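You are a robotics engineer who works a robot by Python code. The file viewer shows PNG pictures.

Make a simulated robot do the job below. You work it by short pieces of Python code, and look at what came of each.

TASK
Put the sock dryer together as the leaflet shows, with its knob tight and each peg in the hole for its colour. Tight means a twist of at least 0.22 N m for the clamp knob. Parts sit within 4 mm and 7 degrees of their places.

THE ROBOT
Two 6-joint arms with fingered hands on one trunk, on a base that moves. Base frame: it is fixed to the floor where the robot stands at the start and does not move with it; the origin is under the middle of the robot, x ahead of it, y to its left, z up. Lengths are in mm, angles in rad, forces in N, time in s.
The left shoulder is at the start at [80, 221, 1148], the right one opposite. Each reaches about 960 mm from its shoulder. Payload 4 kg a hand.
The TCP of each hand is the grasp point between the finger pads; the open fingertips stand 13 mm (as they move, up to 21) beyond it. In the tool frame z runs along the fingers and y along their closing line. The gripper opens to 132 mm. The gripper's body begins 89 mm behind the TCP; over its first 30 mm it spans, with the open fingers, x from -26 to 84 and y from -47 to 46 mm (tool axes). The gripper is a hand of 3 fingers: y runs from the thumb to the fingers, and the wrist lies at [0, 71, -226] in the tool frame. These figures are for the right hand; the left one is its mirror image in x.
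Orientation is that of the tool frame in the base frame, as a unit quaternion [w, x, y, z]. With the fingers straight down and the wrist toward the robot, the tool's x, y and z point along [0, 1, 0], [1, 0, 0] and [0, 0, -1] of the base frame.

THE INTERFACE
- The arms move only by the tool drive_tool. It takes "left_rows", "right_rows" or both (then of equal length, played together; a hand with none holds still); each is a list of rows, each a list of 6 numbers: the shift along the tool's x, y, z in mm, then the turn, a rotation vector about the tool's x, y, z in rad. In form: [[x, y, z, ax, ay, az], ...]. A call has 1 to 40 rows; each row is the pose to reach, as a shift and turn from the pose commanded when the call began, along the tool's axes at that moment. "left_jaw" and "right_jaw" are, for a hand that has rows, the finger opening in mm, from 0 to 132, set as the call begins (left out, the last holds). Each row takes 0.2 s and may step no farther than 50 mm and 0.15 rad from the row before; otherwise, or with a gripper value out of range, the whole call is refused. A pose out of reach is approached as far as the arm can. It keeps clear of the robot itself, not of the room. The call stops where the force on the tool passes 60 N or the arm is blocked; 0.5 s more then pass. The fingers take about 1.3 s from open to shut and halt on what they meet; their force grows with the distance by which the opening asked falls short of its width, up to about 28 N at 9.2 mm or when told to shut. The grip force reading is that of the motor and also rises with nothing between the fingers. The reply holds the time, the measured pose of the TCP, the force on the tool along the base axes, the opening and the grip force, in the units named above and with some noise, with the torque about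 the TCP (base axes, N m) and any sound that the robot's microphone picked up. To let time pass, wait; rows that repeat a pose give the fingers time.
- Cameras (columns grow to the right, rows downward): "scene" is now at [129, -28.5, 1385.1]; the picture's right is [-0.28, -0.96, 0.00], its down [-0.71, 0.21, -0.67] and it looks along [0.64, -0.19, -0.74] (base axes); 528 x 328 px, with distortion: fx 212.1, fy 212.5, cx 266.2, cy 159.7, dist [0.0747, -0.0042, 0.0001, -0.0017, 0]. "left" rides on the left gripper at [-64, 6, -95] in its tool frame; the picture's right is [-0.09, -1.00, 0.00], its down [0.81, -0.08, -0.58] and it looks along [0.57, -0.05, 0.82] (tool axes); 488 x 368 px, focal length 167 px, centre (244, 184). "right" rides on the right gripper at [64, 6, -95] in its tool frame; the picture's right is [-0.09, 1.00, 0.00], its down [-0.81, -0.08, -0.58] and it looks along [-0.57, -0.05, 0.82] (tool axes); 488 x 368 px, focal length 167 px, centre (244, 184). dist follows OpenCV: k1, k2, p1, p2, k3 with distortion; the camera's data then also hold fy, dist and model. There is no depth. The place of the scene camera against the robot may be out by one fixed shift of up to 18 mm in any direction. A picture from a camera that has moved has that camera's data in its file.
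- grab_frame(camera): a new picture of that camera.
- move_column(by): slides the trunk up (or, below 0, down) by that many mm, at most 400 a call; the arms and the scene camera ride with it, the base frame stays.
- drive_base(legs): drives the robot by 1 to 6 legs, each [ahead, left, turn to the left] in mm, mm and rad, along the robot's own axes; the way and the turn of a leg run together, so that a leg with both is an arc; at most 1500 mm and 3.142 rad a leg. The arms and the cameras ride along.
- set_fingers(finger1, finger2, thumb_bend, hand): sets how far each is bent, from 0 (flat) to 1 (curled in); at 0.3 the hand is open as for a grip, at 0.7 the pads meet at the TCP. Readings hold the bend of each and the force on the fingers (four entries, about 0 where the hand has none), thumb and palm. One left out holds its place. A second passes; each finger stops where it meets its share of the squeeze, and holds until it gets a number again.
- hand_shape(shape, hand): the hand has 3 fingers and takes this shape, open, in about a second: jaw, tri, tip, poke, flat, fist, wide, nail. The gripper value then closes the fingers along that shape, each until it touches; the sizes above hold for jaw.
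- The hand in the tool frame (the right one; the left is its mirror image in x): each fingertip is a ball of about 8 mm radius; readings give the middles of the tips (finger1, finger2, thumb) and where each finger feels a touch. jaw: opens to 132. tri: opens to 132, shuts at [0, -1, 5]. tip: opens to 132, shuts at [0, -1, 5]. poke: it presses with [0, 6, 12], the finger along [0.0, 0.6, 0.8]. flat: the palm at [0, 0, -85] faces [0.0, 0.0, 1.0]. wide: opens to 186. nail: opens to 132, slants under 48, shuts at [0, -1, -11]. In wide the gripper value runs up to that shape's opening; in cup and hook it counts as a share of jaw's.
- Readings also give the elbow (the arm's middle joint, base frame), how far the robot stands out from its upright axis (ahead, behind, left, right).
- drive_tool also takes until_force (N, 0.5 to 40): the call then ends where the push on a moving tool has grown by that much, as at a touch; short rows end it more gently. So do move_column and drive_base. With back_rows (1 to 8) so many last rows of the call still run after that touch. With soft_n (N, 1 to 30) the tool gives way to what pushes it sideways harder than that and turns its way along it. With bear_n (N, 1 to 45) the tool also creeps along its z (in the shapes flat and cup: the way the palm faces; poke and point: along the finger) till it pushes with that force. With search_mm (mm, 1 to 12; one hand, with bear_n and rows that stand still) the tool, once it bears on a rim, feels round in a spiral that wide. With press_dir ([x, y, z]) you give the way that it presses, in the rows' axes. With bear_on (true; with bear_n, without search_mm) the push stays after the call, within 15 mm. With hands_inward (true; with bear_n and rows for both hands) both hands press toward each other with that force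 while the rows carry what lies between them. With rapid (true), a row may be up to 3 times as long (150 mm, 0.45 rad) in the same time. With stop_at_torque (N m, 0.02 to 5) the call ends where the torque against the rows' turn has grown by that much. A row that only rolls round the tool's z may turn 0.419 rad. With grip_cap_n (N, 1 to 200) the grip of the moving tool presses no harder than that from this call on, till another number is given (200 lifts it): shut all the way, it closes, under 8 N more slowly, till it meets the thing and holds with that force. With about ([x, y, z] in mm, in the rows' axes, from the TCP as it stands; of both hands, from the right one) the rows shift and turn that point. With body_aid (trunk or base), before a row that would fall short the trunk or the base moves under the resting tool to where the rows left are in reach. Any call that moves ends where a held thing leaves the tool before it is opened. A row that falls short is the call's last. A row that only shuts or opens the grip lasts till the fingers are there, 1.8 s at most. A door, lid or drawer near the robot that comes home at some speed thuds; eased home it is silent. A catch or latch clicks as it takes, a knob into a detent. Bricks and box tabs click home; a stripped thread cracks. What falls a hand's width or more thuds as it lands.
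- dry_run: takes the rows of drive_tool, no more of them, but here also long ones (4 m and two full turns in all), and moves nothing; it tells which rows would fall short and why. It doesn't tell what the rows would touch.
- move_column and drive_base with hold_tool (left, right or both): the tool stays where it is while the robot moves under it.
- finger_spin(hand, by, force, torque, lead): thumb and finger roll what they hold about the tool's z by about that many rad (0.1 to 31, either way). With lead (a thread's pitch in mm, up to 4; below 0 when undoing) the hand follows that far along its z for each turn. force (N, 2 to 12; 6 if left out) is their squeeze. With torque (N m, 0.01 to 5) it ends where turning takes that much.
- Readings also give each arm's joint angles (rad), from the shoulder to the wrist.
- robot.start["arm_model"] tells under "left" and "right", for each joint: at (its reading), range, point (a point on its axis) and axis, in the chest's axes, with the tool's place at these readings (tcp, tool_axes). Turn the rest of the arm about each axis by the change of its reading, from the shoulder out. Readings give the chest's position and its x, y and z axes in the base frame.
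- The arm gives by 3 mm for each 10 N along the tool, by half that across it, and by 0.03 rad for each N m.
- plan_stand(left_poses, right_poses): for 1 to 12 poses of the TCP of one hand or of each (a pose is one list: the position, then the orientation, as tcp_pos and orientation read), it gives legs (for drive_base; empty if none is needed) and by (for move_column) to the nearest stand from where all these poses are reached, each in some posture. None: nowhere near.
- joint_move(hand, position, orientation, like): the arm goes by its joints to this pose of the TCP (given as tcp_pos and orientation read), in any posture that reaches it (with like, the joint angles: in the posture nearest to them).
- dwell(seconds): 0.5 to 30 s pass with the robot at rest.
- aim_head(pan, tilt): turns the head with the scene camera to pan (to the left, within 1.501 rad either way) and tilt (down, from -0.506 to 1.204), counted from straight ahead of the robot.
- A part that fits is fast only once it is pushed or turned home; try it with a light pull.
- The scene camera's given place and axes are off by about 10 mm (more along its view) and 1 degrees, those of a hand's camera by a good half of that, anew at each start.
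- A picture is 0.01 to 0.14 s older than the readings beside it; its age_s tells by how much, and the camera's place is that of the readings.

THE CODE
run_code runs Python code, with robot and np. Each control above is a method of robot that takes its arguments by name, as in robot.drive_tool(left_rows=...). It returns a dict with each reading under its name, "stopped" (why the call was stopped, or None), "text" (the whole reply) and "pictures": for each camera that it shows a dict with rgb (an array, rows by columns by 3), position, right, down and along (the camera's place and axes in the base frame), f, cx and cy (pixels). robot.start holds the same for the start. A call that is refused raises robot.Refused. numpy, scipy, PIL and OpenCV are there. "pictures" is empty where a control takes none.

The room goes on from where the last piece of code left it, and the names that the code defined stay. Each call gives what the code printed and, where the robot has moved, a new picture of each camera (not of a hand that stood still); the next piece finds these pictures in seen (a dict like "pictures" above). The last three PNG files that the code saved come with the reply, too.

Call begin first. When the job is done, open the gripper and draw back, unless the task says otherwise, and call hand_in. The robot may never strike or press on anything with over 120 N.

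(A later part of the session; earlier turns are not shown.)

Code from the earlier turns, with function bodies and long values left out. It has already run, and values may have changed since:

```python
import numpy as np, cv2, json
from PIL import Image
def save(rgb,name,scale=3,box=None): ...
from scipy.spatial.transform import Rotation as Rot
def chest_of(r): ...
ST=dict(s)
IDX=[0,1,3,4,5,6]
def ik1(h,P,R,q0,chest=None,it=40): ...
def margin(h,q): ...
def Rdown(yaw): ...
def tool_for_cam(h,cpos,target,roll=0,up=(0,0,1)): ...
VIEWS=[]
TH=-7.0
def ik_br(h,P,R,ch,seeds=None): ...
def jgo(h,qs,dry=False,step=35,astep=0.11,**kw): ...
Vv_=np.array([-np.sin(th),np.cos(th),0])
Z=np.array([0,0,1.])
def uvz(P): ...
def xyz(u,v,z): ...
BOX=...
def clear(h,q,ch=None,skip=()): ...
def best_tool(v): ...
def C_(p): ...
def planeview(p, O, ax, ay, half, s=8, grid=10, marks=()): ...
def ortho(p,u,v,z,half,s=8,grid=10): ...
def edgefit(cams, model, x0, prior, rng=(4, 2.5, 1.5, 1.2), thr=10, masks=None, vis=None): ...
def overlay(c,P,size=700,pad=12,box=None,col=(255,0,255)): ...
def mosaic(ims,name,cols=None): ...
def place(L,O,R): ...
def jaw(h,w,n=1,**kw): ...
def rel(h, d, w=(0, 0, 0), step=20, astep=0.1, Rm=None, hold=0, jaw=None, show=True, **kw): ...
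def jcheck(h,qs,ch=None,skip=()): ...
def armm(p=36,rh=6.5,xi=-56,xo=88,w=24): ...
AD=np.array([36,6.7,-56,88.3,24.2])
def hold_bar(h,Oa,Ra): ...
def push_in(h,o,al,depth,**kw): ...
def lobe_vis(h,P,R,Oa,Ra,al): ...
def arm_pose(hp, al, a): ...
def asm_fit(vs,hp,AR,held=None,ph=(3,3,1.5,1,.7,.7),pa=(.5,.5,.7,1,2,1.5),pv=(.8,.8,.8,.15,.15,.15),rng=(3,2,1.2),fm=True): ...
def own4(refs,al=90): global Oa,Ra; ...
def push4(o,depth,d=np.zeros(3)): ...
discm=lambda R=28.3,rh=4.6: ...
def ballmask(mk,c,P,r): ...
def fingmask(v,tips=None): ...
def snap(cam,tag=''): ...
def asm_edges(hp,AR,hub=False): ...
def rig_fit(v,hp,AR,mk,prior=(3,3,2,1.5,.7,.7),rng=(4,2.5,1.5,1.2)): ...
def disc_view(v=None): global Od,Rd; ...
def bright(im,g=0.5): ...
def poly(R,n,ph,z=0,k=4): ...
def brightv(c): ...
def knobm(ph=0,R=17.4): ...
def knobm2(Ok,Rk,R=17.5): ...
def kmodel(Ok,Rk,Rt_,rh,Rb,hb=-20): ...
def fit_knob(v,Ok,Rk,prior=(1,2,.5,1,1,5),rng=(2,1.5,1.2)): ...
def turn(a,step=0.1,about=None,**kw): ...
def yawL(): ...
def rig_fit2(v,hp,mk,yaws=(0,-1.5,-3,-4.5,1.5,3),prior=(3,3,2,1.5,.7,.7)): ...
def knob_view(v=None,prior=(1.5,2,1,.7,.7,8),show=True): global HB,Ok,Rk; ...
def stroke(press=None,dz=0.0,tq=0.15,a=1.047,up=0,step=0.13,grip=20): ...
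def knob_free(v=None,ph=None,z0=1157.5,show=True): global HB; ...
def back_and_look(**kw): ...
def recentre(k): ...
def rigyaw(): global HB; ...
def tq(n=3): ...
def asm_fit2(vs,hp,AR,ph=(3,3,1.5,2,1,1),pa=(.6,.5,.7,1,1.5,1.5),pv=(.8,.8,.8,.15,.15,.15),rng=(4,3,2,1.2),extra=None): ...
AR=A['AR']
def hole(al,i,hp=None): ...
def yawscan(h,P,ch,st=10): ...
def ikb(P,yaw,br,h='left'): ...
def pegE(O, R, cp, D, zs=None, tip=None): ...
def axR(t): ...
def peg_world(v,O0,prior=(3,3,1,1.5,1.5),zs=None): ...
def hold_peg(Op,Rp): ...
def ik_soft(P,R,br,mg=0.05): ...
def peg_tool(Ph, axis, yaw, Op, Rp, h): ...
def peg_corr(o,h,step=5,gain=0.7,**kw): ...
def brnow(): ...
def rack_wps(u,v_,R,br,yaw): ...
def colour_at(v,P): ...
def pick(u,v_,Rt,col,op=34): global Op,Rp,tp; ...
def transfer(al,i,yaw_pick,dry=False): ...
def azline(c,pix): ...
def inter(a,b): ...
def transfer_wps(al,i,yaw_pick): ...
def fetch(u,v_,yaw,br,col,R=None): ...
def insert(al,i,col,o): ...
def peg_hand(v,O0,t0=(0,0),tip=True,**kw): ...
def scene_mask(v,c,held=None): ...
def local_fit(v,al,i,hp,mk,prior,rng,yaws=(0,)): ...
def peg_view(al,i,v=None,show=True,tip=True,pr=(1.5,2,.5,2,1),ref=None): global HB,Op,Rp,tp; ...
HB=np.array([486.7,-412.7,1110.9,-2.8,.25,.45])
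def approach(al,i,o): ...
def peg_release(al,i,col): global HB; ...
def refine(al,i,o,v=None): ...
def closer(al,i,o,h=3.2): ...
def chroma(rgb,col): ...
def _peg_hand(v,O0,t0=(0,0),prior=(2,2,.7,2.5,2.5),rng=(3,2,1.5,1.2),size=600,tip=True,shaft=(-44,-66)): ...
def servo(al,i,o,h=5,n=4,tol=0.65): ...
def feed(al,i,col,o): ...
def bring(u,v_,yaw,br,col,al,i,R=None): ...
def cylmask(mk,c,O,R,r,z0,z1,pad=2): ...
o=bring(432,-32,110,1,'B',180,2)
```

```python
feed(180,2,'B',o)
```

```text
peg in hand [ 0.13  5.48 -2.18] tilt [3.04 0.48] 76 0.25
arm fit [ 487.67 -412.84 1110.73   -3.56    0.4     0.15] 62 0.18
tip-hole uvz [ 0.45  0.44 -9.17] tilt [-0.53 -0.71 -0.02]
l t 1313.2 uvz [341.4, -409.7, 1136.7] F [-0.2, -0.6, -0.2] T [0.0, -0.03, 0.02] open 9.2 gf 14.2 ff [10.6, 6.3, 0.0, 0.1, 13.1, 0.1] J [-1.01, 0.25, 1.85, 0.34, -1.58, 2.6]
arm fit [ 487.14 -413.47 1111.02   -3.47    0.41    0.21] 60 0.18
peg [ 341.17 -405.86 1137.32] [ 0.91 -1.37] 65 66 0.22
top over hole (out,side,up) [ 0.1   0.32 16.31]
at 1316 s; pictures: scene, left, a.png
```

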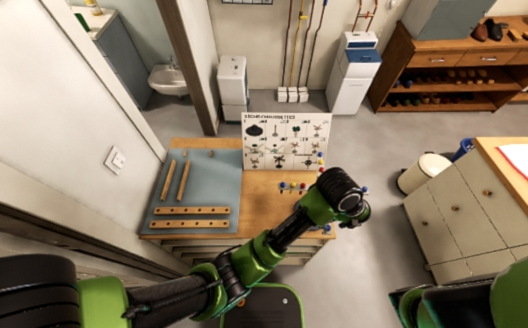

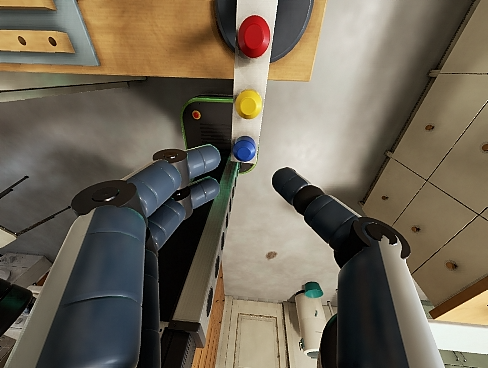

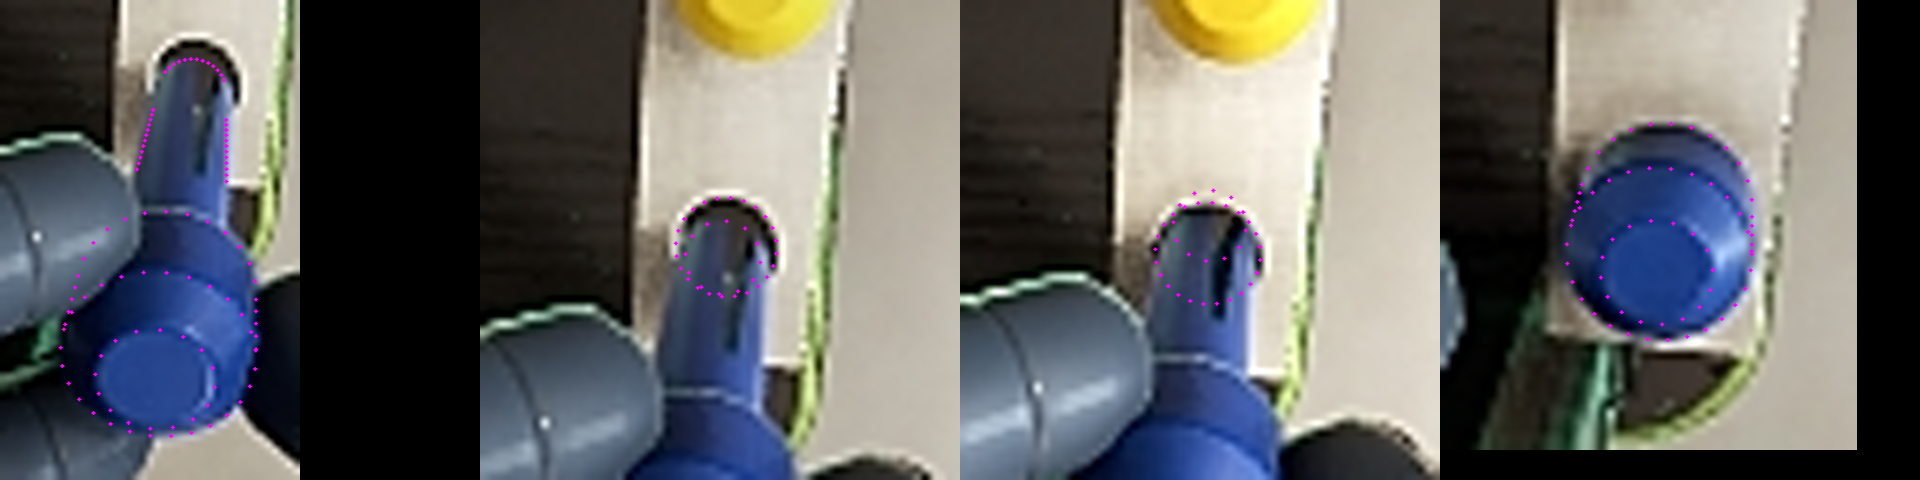

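```python
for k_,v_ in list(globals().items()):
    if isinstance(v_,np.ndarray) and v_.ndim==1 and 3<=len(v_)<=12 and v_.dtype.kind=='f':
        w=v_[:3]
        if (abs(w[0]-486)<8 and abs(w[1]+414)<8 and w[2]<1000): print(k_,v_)
print([ (i,v['tag'],v['cam']) for i,v in enumerate(VIEWS) if any(s in v['tag'].lower() for s in ('sock','base','pole'))])
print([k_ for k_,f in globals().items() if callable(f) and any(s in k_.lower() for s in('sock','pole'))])
```

```text
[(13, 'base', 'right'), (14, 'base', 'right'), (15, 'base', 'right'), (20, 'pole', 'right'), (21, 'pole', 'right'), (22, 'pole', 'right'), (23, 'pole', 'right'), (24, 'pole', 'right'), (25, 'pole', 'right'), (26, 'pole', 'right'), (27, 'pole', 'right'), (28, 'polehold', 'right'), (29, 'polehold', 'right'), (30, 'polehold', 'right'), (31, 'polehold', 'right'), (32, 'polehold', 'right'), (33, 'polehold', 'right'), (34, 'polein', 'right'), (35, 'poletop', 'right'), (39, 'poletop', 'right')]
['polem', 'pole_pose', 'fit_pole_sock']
at 1316 s; pictures: none, as the robot has not moved
```

```python
mosaic([bright(ortho(VIEWS[i],487,-414,932,30,8,10),.55) for i in (13,14,15)],'a.png')
for i in (13,14,15):print(uvz(C_(VIEWS[i])['position']))
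```

```text
[ 450.69 -400.5  1180.4 ]
[ 552.49 -384.52 1163.05]
[ 481.71 -324.36 1131.18]
at 1316 s; pictures: a.png
```

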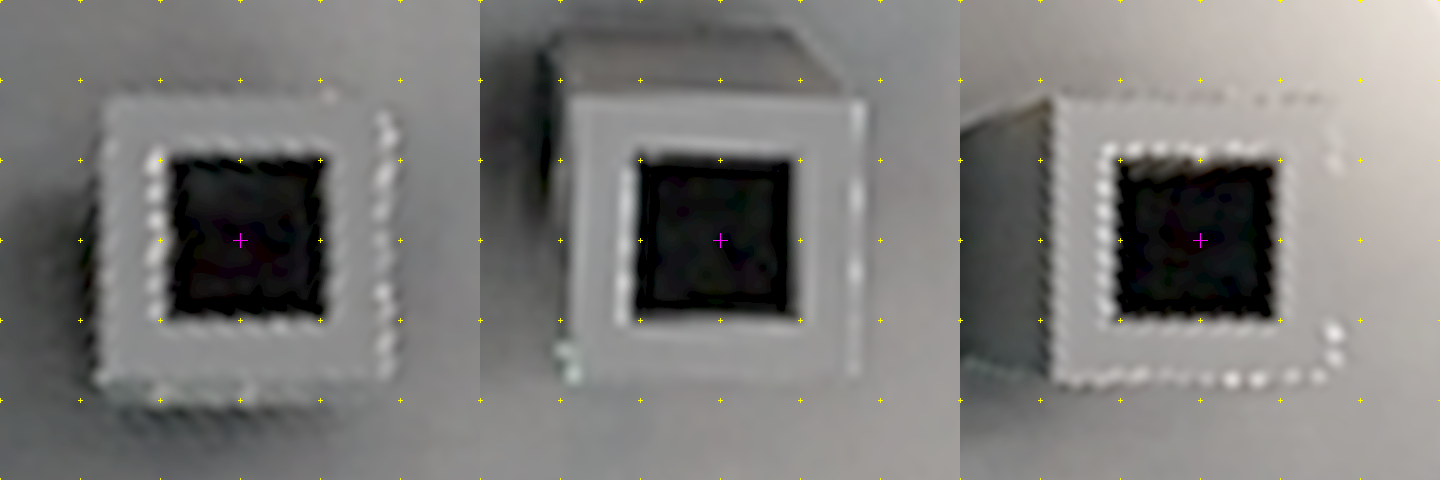

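```python
def arm_now(al=180,show=True):
    global HB
    v=snap('left','twist');c=C_(v);mk=scene_mask(v,c)
    E=armm(*AD)[3:];m=lambda x,k: place(E,*arm_pose(x,al,AR[al]));best=None
    for dy in (0,1,2,-1):
        x,info=edgefit([c],m,HB+[0,0,0,dy,0,0],(1,1.5,.7,2,.3,.3),rng=(4,2.5,1.5,1.2),masks=[mk],thr=8)
        if best is None or info['n']>best[1]['n']:best=(x,info)
    x,info=best;print('arm',x,info['n'],info['rms'],'outer hole',uvz(hole(al,2,x)[0]));HB=np.r_[HB[0],x[1],1110.9,x[3],HB[4:]]
    if show:mosaic([overlay(c,m(x,0)[0],700,15)],'a.png')
    return v,x
v,x=arm_now()
Pm,Rm=best_tool(v);Ph=hole(180,2,x)[0]
rel('left',Ph+Z*40-Pm,Rot.from_matrix(Rdown(TH+88)@Rm.T).as_rotvec(),Rm=Rm,jaw=48)
rel('left',-Z*39,step=4,until_force=2.5)
v,x=arm_now();print(ST['left_fingertips'],uvz(best_tool(v)[0]))
```

```text
arm [ 487.43 -413.44 1110.89   -3.47    0.4     0.16] 63 0.17 outer hole [ 341.57 -405.25 1120.75]
l t 1317.6 uvz [342.7, -404.9, 1161.4] F [-0.5, 0.6, -0.6] T [-0.01, 0.0, 0.02] open 46.8 gf 0.0 ff [0.0, 0.0, 0.0, 0.1, 0.0, 0.0] J [-0.98, 0.23, 1.94, 0.39, -1.58, 2.64]
l t 1320.2 uvz [341.7, -405.2, 1120.3] F [-1.1, -0.1, 0.0] T [-0.02, 0.04, 0.02] open 47.5 gf 0.0 ff [0.1, 0.1, 0.0, 0.0, 0.0, 0.0] J [-0.98, 0.18, 1.88, 0.39, -1.47, 2.59]
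arm [ 487.65 -413.39 1110.65   -3.4     0.41    0.11] 45 0.18 outer hole [ 341.77 -405.39 1120.41]
[[-12.1, 32.4, 4.4], [11.8, 32.1, 5.1], [-0.4, -32.8, 3.8]] [ 342.22 -405.41 1121.3 ]
at 1321 s; pictures: scene, left, a.png
```

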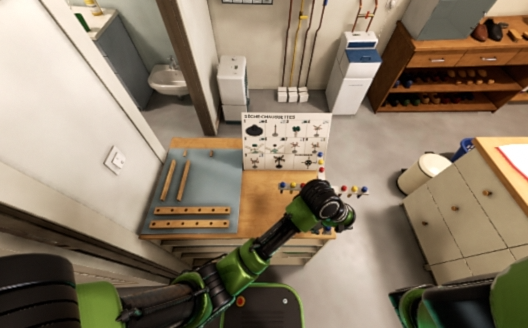

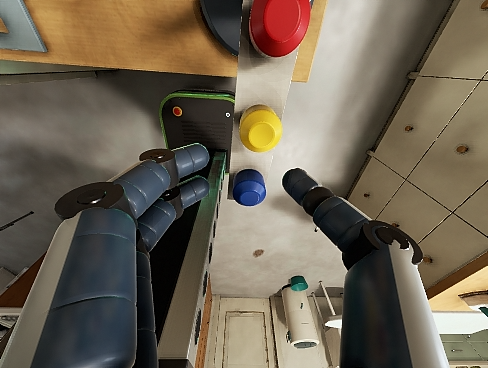

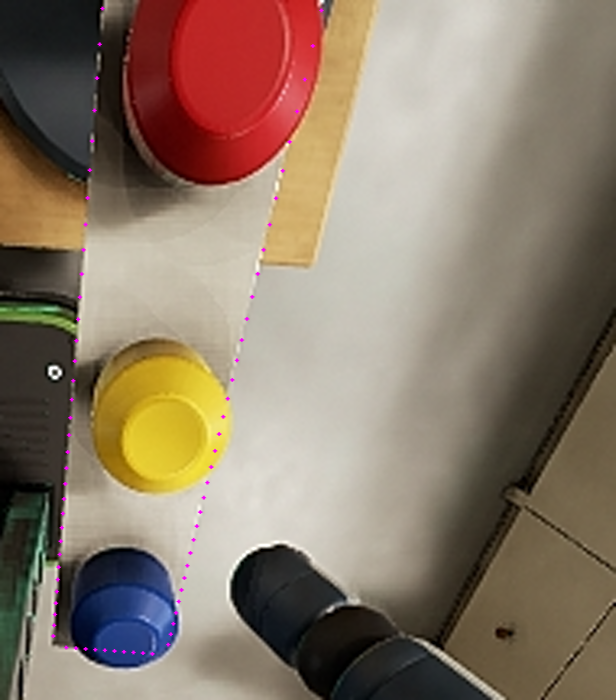

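```python
rel('left',-Vv_*10,step=2,until_force=1.8)
for k_ in range(7):
    r=rel('left',-Vv_*1.6,step=0.5,until_force=1.8,show=False)
    HB[3]+=0.3 if k_ else 0
    v,x=arm_now();print('   F',ST['left_mean force'],ST['left_finger forces'][:2],'tcp',uvz(best_tool(v)[0]))
    if r['stopped'] or x[3]>-0.5 or abs(ST['left_mean force'][1])>1.3:break
```

```text
l t 1322.2 uvz [341.5, -414.6, 1122.0] F [0.3, -0.2, -1.3] T [0.01, -0.02, 0.0] open 47.5 gf 0.1 ff [0.0, 0.0, 0.0, 0.0, 0.0, 0.0] J [-0.99, 0.21, 1.86, 0.39, -1.46, 2.6]
arm [ 487.67 -412.89 1110.65   -3.66    0.4     0.13] 36 0.19 outer hole [ 341.83 -404.22 1120.45]
   F [-0.36, 0.09, 0.32] [0.1, 0.0] tcp [ 342.44 -415.79 1121.37]
arm [ 487.66 -412.74 1110.76   -3.28    0.4     0.13] 35 0.16 outer hole [ 341.76 -405.06 1120.56]
   F [0.45, 0.02, 0.01] [0.0, 0.0] tcp [ 341.87 -417.43 1121.88]
arm [ 487.64 -413.49 1110.75   -2.79    0.41    0.12] 45 0.18 outer hole [ 341.68 -407.03 1120.5 ]
   F [0.04, -0.1, -0.02] [0.0, 0.1] tcp [ 343.35 -419.96 1121.74]
arm [ 487.66 -413.32 1110.89   -2.49    0.4     0.16] 34 0.15 outer hole [ 341.67 -407.63 1120.75]
   F [-0.14, 0.36, 0.24] [0.1, 0.1] tcp [ 343.   -420.58 1122.12]
arm [ 487.66 -413.03 1110.62   -1.54    0.4     0.06] 44 0.17 outer hole [ 341.58 -409.76 1120.2 ]
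   F [-0.14, 0.0, 0.26] [0.1, 0.0] tcp [ 342.42 -422.68 1121.49]
arm [ 487.65 -413.66 1110.71   -1.03    0.4     0.08] 44 0.18 outer hole [ 341.56 -411.69 1120.35]
   F [0.1, 0.18, 0.13] [0.1, 0.0] tcp [ 342.8  -424.53 1121.39]
arm [ 487.65 -413.76 1110.68   -0.66    0.4     0.09] 43 0.15 outer hole [ 341.55 -412.74 1120.32]
   F [-0.09, 0.05, 0.0] [0.3, 0.0] tcp [ 343.25 -425.56 1121.59]
at 1333 s; pictures: scene, left, a.png
```

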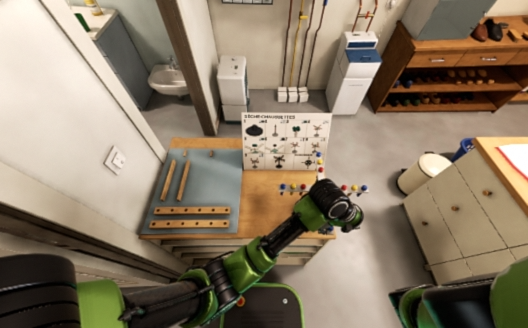

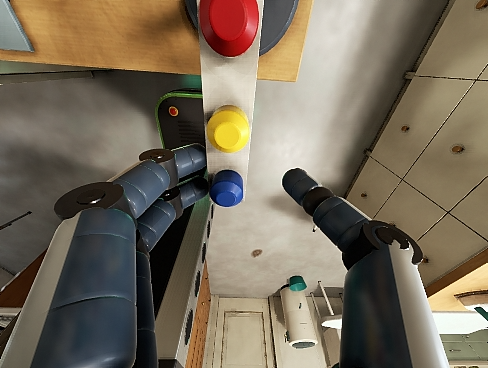

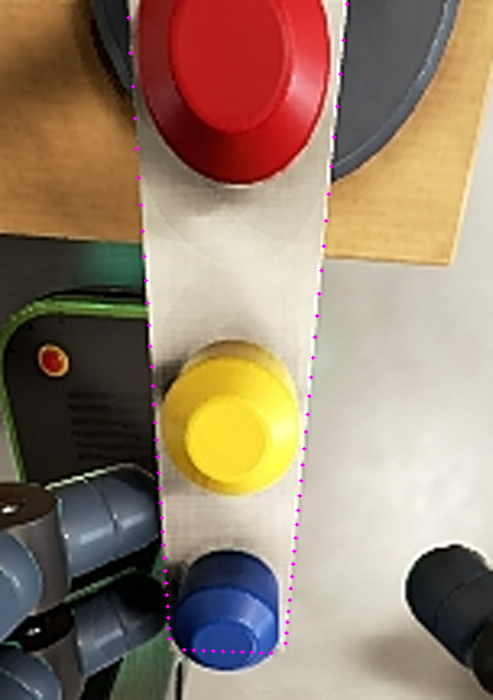

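```python
r=rel('left',-Vv_*1.0,step=0.5,until_force=1.8,show=False)
rel('left',Vv_*12.5,step=3,show=False)
v,x=arm_now(show=False)
rel('left',Z*85,step=10)
for k_ in [k for k in BOX if k.startswith('peg') and k!='pegs']:BOX.pop(k_)
for al in (0,90,180,270):
    pts=np.array([uvz(hole(al,0)[0]+hole(al,0)[1]@[x_,y_,0]) for x_ in(-56,88) for y_ in(-12,12)]);BOX['arm%d'%al]=([*pts.min(0)[:2]-3,1058],[*pts.max(0)[:2]+3,1140])
BOX.pop('pegs');BOX['rails']=([415,-55,860],[510,290,900])
W=[ik_soft(xyz(470,-414,1290),92,1)];print(jcheck('left',W));jgo('left',W);jaw('left',110,1)
vf1=snap('left','final');save(vf1['rgb'],'a.png',3)
```

```text
arm [ 487.65 -412.93 1111.08   -0.56    0.4     0.22] 49 0.16 outer hole [ 341.57 -412.17 1121.06]
l t 1338.0 uvz [342.8, -413.5, 1207.5] F [0.7, -0.3, 0.1] T [0.0, -0.02, 0.02] open 47.3 gf 0.0 ff [0.0, 0.0, 0.0, 0.1, 0.0, 0.0] J [-0.99, 0.31, 1.98, 0.39, -1.68, 2.69]
{'pole': (107, 'tip'), 'stud': (103, 'tip'), 'disc': (98, 'tip'), 'knob': (86, 'tip'), 'arm0': (119, 'tip'), 'arm90': (102, 'tip'), 'arm180': (61, 'tip'), 'arm270': (101, 'tip')}
n 5 min [ 318. -469. 1224.] max [ 416. -461. 1290.] end [ 416. -468. 1290.]
l t 1339.5 uvz [468.1, -414.2, 1288.3] F [-0.5, 0.8, -0.2] T [-0.01, 0.0, 0.01] open 47.3 gf 0.1 ff [0.1, 0.1, 0.1, 0.0, 0.0, 0.0] J [-0.79, 0.62, 1.76, 0.46, -1.8, 2.64]
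at 1341 s; pictures: scene, left, a.png
```

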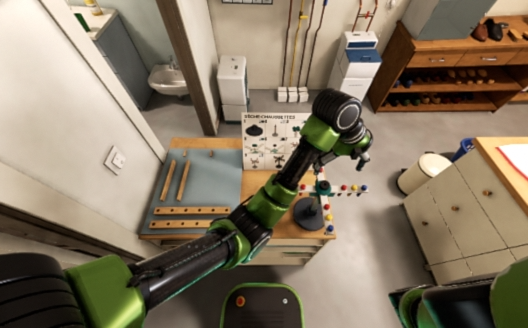

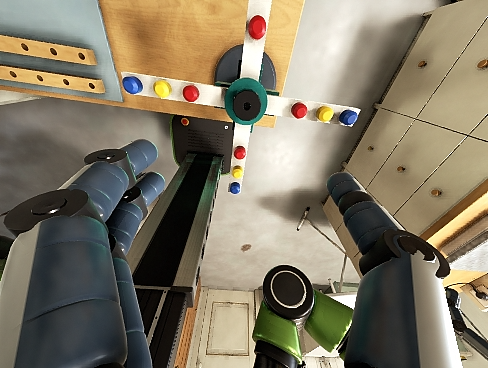

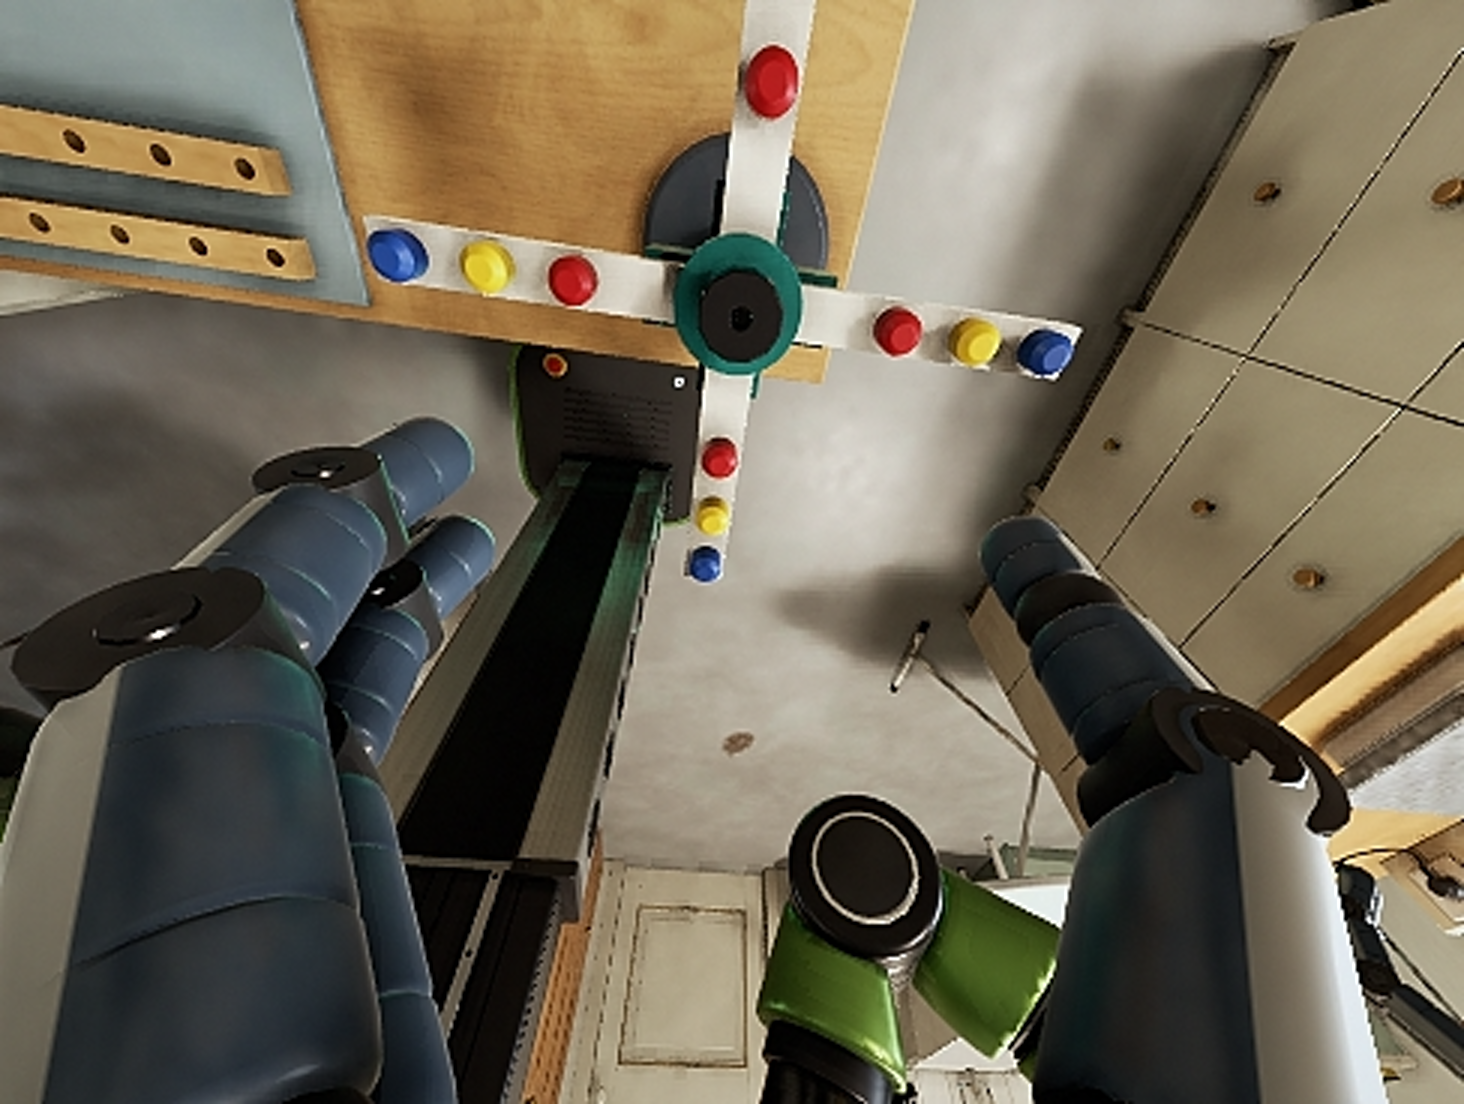

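```python
ch=chest_of(ST);res=[]
for cu,cv in ((400,-150),(560,-130),(480,-110),(600,-170)):
  for cz in (1150,):
    for aim in (1110,1020,940):
      for roll in (0,60,120,180,-60,-120):
        P,R=tool_for_cam('left',xyz(cu,cv,cz),xyz(486,-414,aim),roll)
        for q in ik_br('left',P,R,ch):
            cl=clear('left',q);mc=min(v[0] for v in cl.values())
            if mc>35 and margin('left',q)>0.1 and q[6]>0 and q[5]<0:res.append((cu,cv,cz,aim,roll,mc,q[IDX].round(2).tolist(),uvz(P).round(0).tolist()))
for r_ in res:print(r_)
```

```text
(400, -150, 1150, 940, -60, 43, [-0.32, -0.46, 1.78, 1.99, -1.01, 0.27], [426.0, -231.0, 1089.0])
(560, -130, 1150, 1020, -120, 37, [-0.12, -0.11, 1.75, 1.6, -0.98, 1.67], [538.0, -224.0, 1109.0])
(600, -170, 1150, 940, -120, 42, [-0.18, 0.05, 1.63, 1.38, -1.12, 1.65], [567.0, -246.0, 1087.0])
at 1341 s; pictures: none, as the robot has not moved
```

```python
P,R=tool_for_cam('left',xyz(570,-85,1150),xyz(486,-414,1010),-120)
q=ik1('left',P,R,np.array([-0.12,-0.11,0,1.75,1.6,-0.98,1.67]))
print(q)
W=[ik_soft(xyz(520,-170,1270),105,1),ik_soft(xyz(530,-60,1180),110,1),q[0]]
ck=jcheck('left',W);print(ck)
if q[1] and min(v[0] for v in ck.values())>45:
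    jgo('left',W);vf2=snap('left','final')
    c=C_(vf2);n=xyz(486,-414,0)-c['position'];n[2]=0;n/=np.linalg.norm(n)
    Image.fromarray(planeview(vf2,xyz(486,-414,1020),np.cross(n,Z),Z,(210,170),4,grid=0)).save('a.png')
```

```text
(array([ 0.01, -0.09,  0.  ,  1.73,  1.63, -1.1 ,  1.68]), True)
{'stud': (112, 'tip'), 'knob': (103, 'tip'), 'arm0': (118, 'tip'), 'arm90': (41, 'tip')}
at 1341 s; pictures: none, as the robot has not moved
```

```python
jgo('left',W);vf2=snap('left','final')
c=C_(vf2);n=xyz(486,-414,0)-c['position'];n[2]=0;n/=np.linalg.norm(n)
Image.fromarray(planeview(vf2,xyz(486,-414,1020),np.cross(n,Z),Z,(210,170),4,grid=0)).save('a.png')
```

```text
n 23 min [ 433. -439. 1112.] max [ 522. -124. 1286.] end [ 522. -245. 1112.]
l t 1346.1 uvz [550.1, -180.3, 1114.9] F [0.2, 0.9, -0.3] T [0.0, -0.03, 0.02] open 111.4 gf 0.0 ff [0.0, 0.0, 0.0, 0.0, 0.0, 0.1] J [0.0, -0.09, 1.73, 1.62, -1.1, 1.68]
at 1347 s; pictures: scene, left, a.png
```

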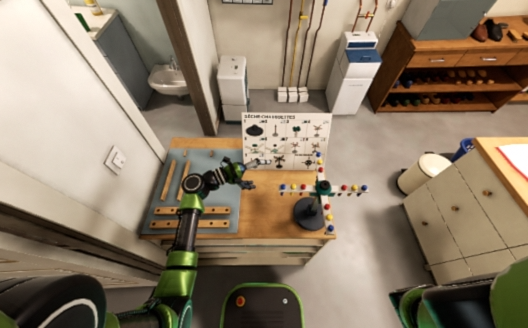

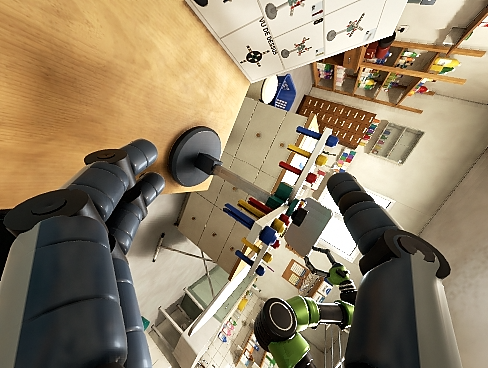

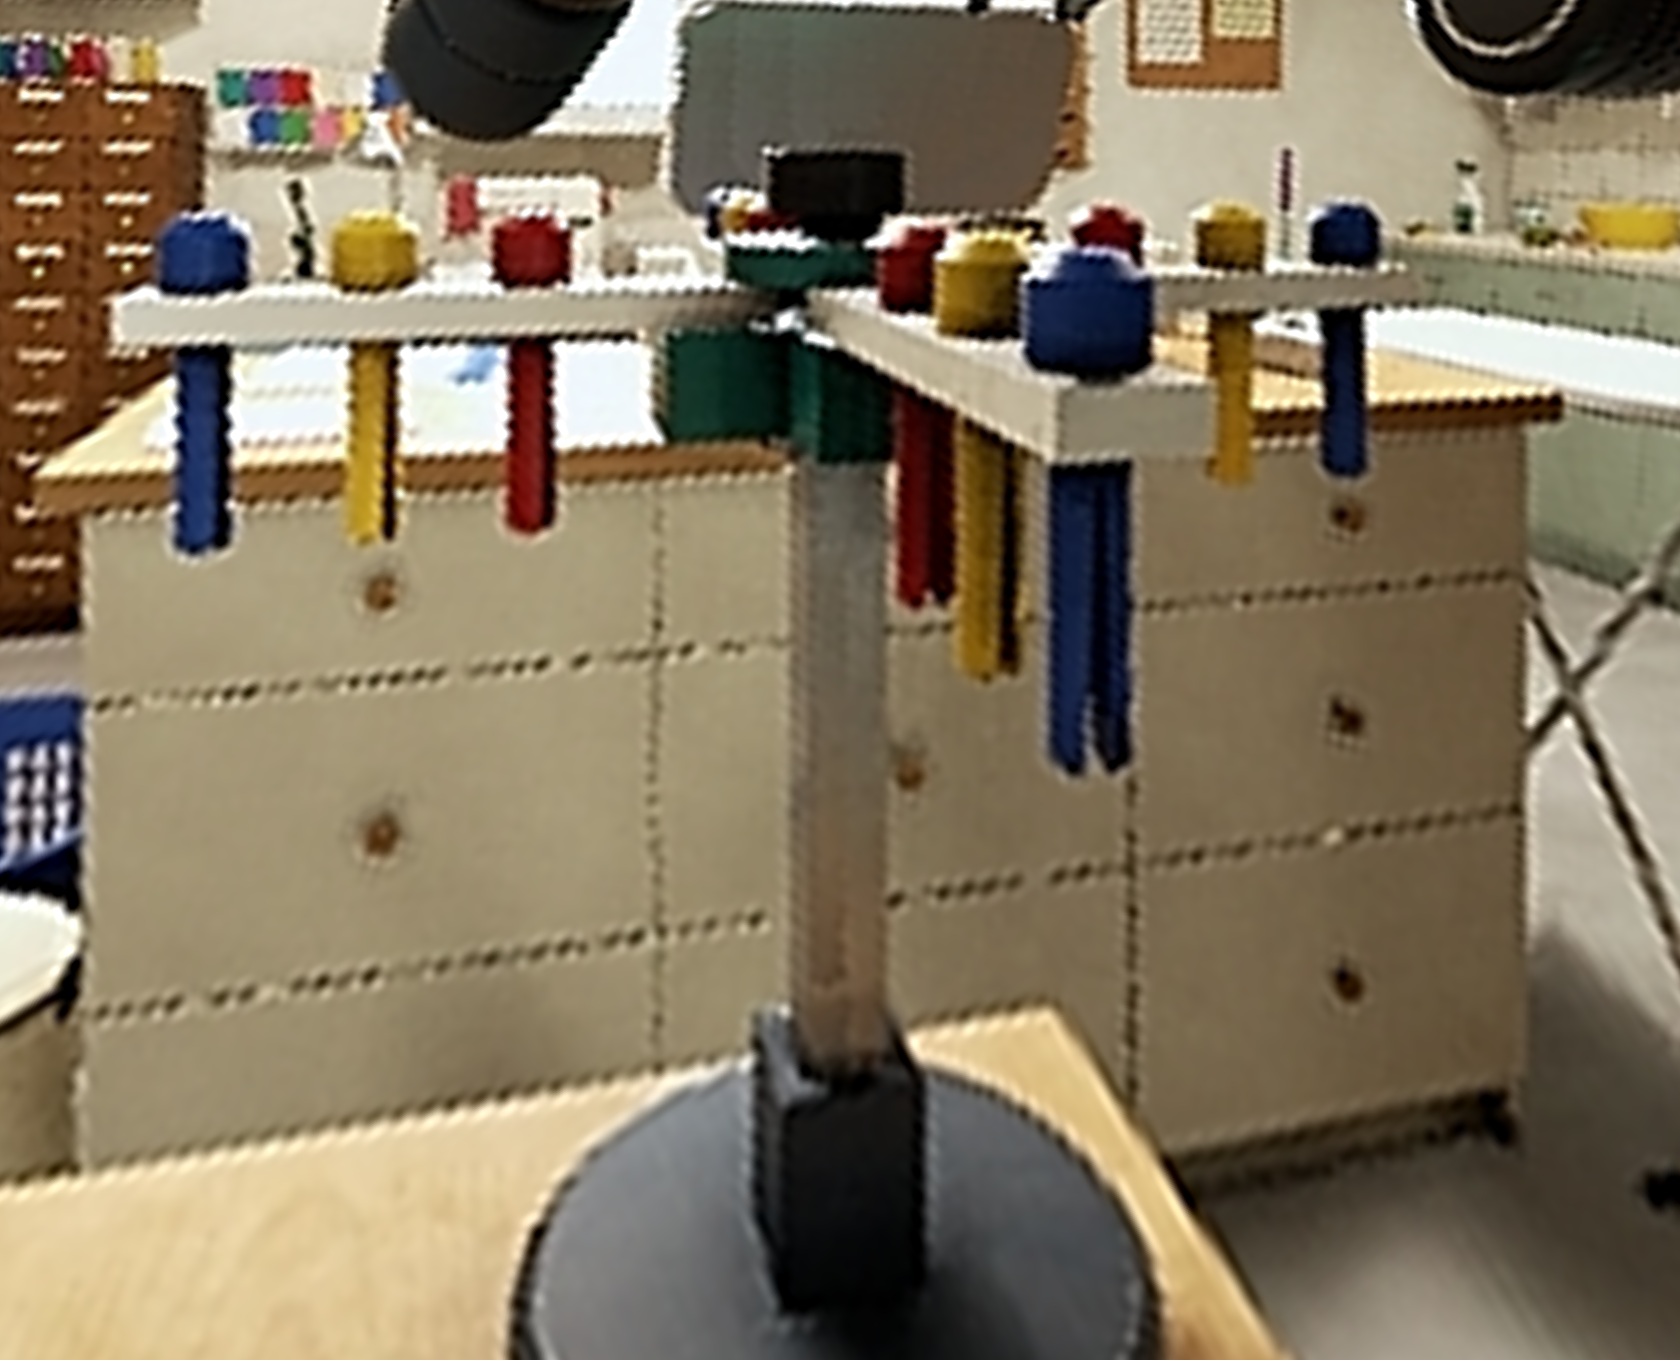

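```python
W=[ik_soft(xyz(530,-60,1180),110,1), ik_soft(xyz(430,60,1150),125,1)]
print(W)
print(jcheck('left',W))
```

```text
[array([-0.03,  0.2 ,  0.  ,  2.05,  0.67, -1.87,  2.29]), array([ 0.33, -0.09,  0.  ,  2.3 ,  0.71, -1.89,  2.19])]
{'arm90': (43, 'tip')}
at 1347 s; pictures: none, as the robot has not moved
```

```python
r=jgo('left',W)
print(r if not isinstance(r,dict) else r.get('text'))
```

```text
n 15 min [ 434. -247. 1121.] max [ 520.    7. 1180.] end [ 434.    7. 1150.]
l t 1350.1 uvz [432.0, 60.0, 1149.9] F [0.0, 0.2, 0.0] T [-0.02, 0.02, 0.04] open 111.4 gf 0.0 ff [0.1, 0.1, 0.0, 0.0, 0.1, 0.0] J [0.33, -0.09, 2.3, 0.71, -1.89, 2.19]
clock: 1350.1
left_tcp_pos: [436.1, 6.9, 1149.9]
left_orientation: [-0.001, -0.242, 0.97, -0.001]
left_wrist_force: [0.0, 0.2, 0.0]
left_ft_torque: [-0.02, 0.02, 0.04]
left_opening: 111.4
left_gripper_force: 0.0
left_shape: jaw
left_bend: [0.37, 0.37, 0.36]
left_finger forces: [0.1, 0.1, 0.0, 0.0, 0.1, 0.0]
left_fingertips: [[-11.5, 62.8, 5.3], [12.2, 63.0, 4.5], [0.1, -64.2, 5.0]]
left_joint angles: [0.33, -0.091, 0.0, 2.297, 0.712, -1.887, 2.192]
left_elbow: [108.6, 8.2, 1201.5]
right_tcp_pos: [142.8, -888.7, 1249.6]
right_orientation: [-0.011, -0.355, 0.933, -0.064]
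right_wrist_force: [0.6, -0.1, -0.1]
right_ft_torque: [0.01, 0.03, 0.02]
right_opening: 42.4
right_gripper_force: 0.2
right_shape: jaw
right_bend: [0.57, 0.57, 0.57]
right_finger forces: [0.1, 0.0, 0.0, 0.0, 0.1, 0.0]
right_fingertips: [[12.2, 30.4, 5.0], [-12.5, 29.1, 6.4], [0.5, -29.2, 3.9]]
right_joint angles: [1.356, 0.257, 0.0, 2.194, 0.407, -1.71, 2.698]
right_elbow: [63.4, -561.4, 1228.3]
left joints allow a turn about the tool's z of: [0.175, -0.873]
trunk travel left (down, up): [-832.0, 8.0]
robot x, y, heading: [1.7, -200.4, -0.119]
stands out: [482.0, 290.0, 375.0, 720.0]
chest position: [1.8, -202.5, 1579.8]
chest axes: [[0.9927, -0.1208, -0.001], [0.1208, 0.9927, 0.0008], [0.0009, -0.0009, 1.0]]
head pan, tilt: [0.002, 0.948]
at 1350 s; pictures: scene, left
```

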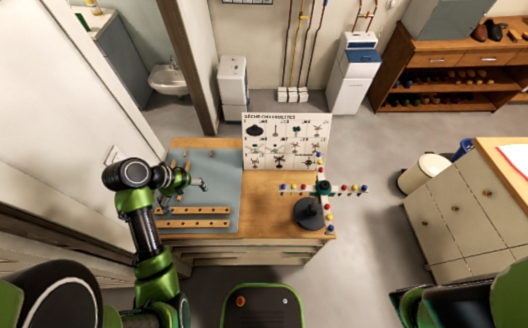

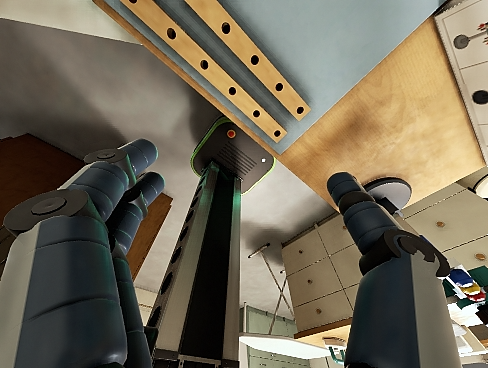

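```python
robot.dwell(seconds=3)
p=robot.grab_frame(camera='scene')
im=p['pictures']['scene']['rgb']
from PIL import Image
Image.fromarray(np.asarray(im,dtype=np.uint8)).crop((230,100,400,250)).resize((1190,1050),Image.LANCZOS).save('final.png')
```

```text
at 1353 s; pictures: scene, final.png
```

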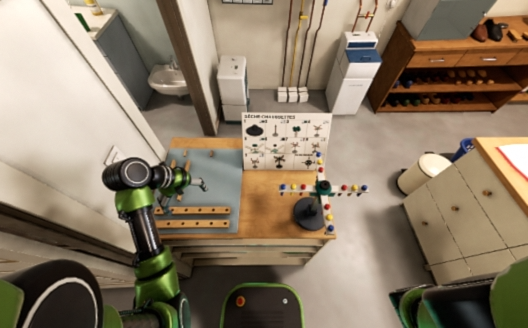

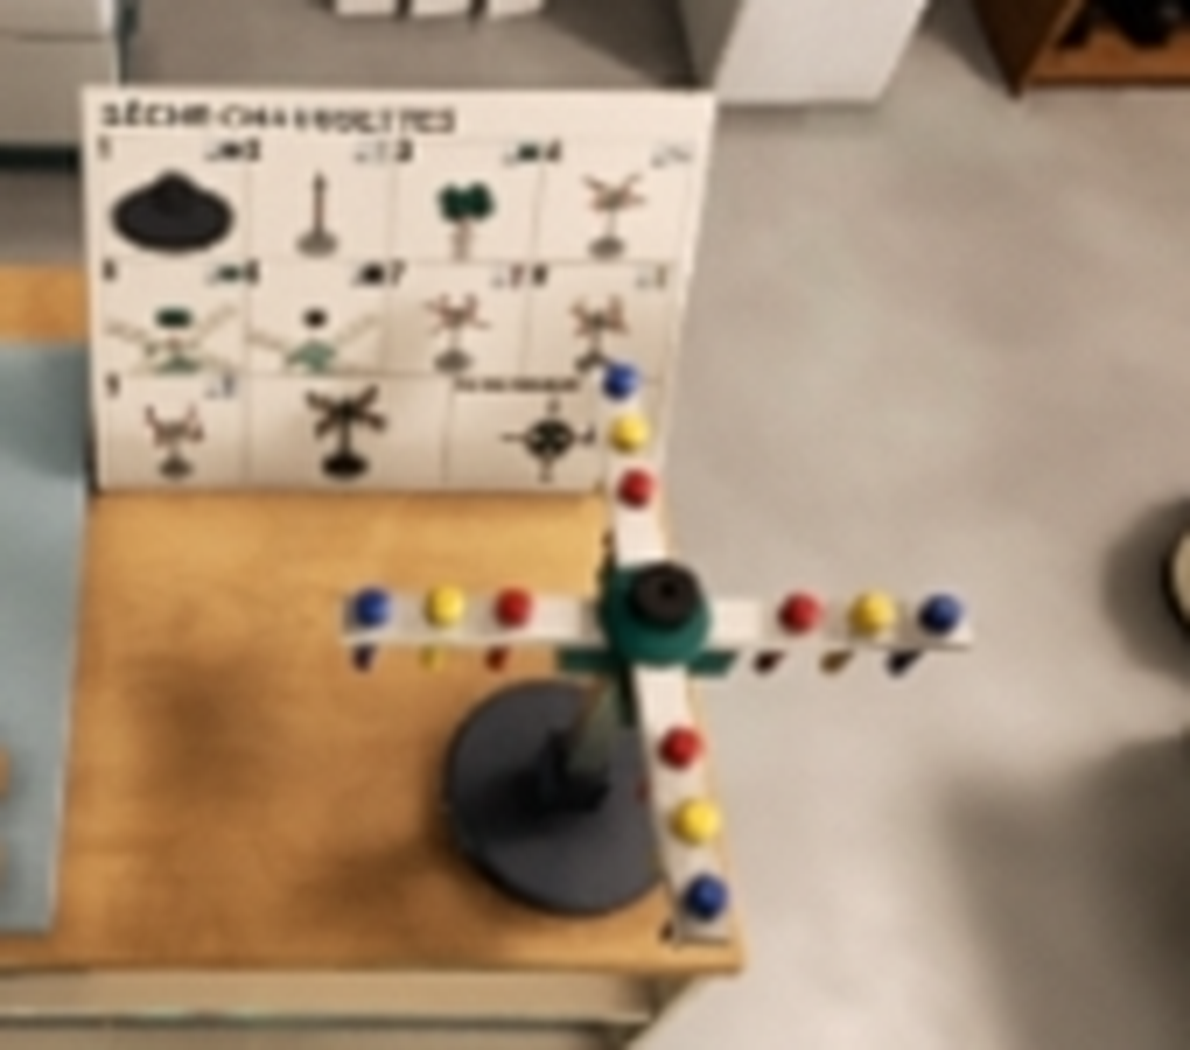

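Request:
hand_in()

```text
Handed in.
```

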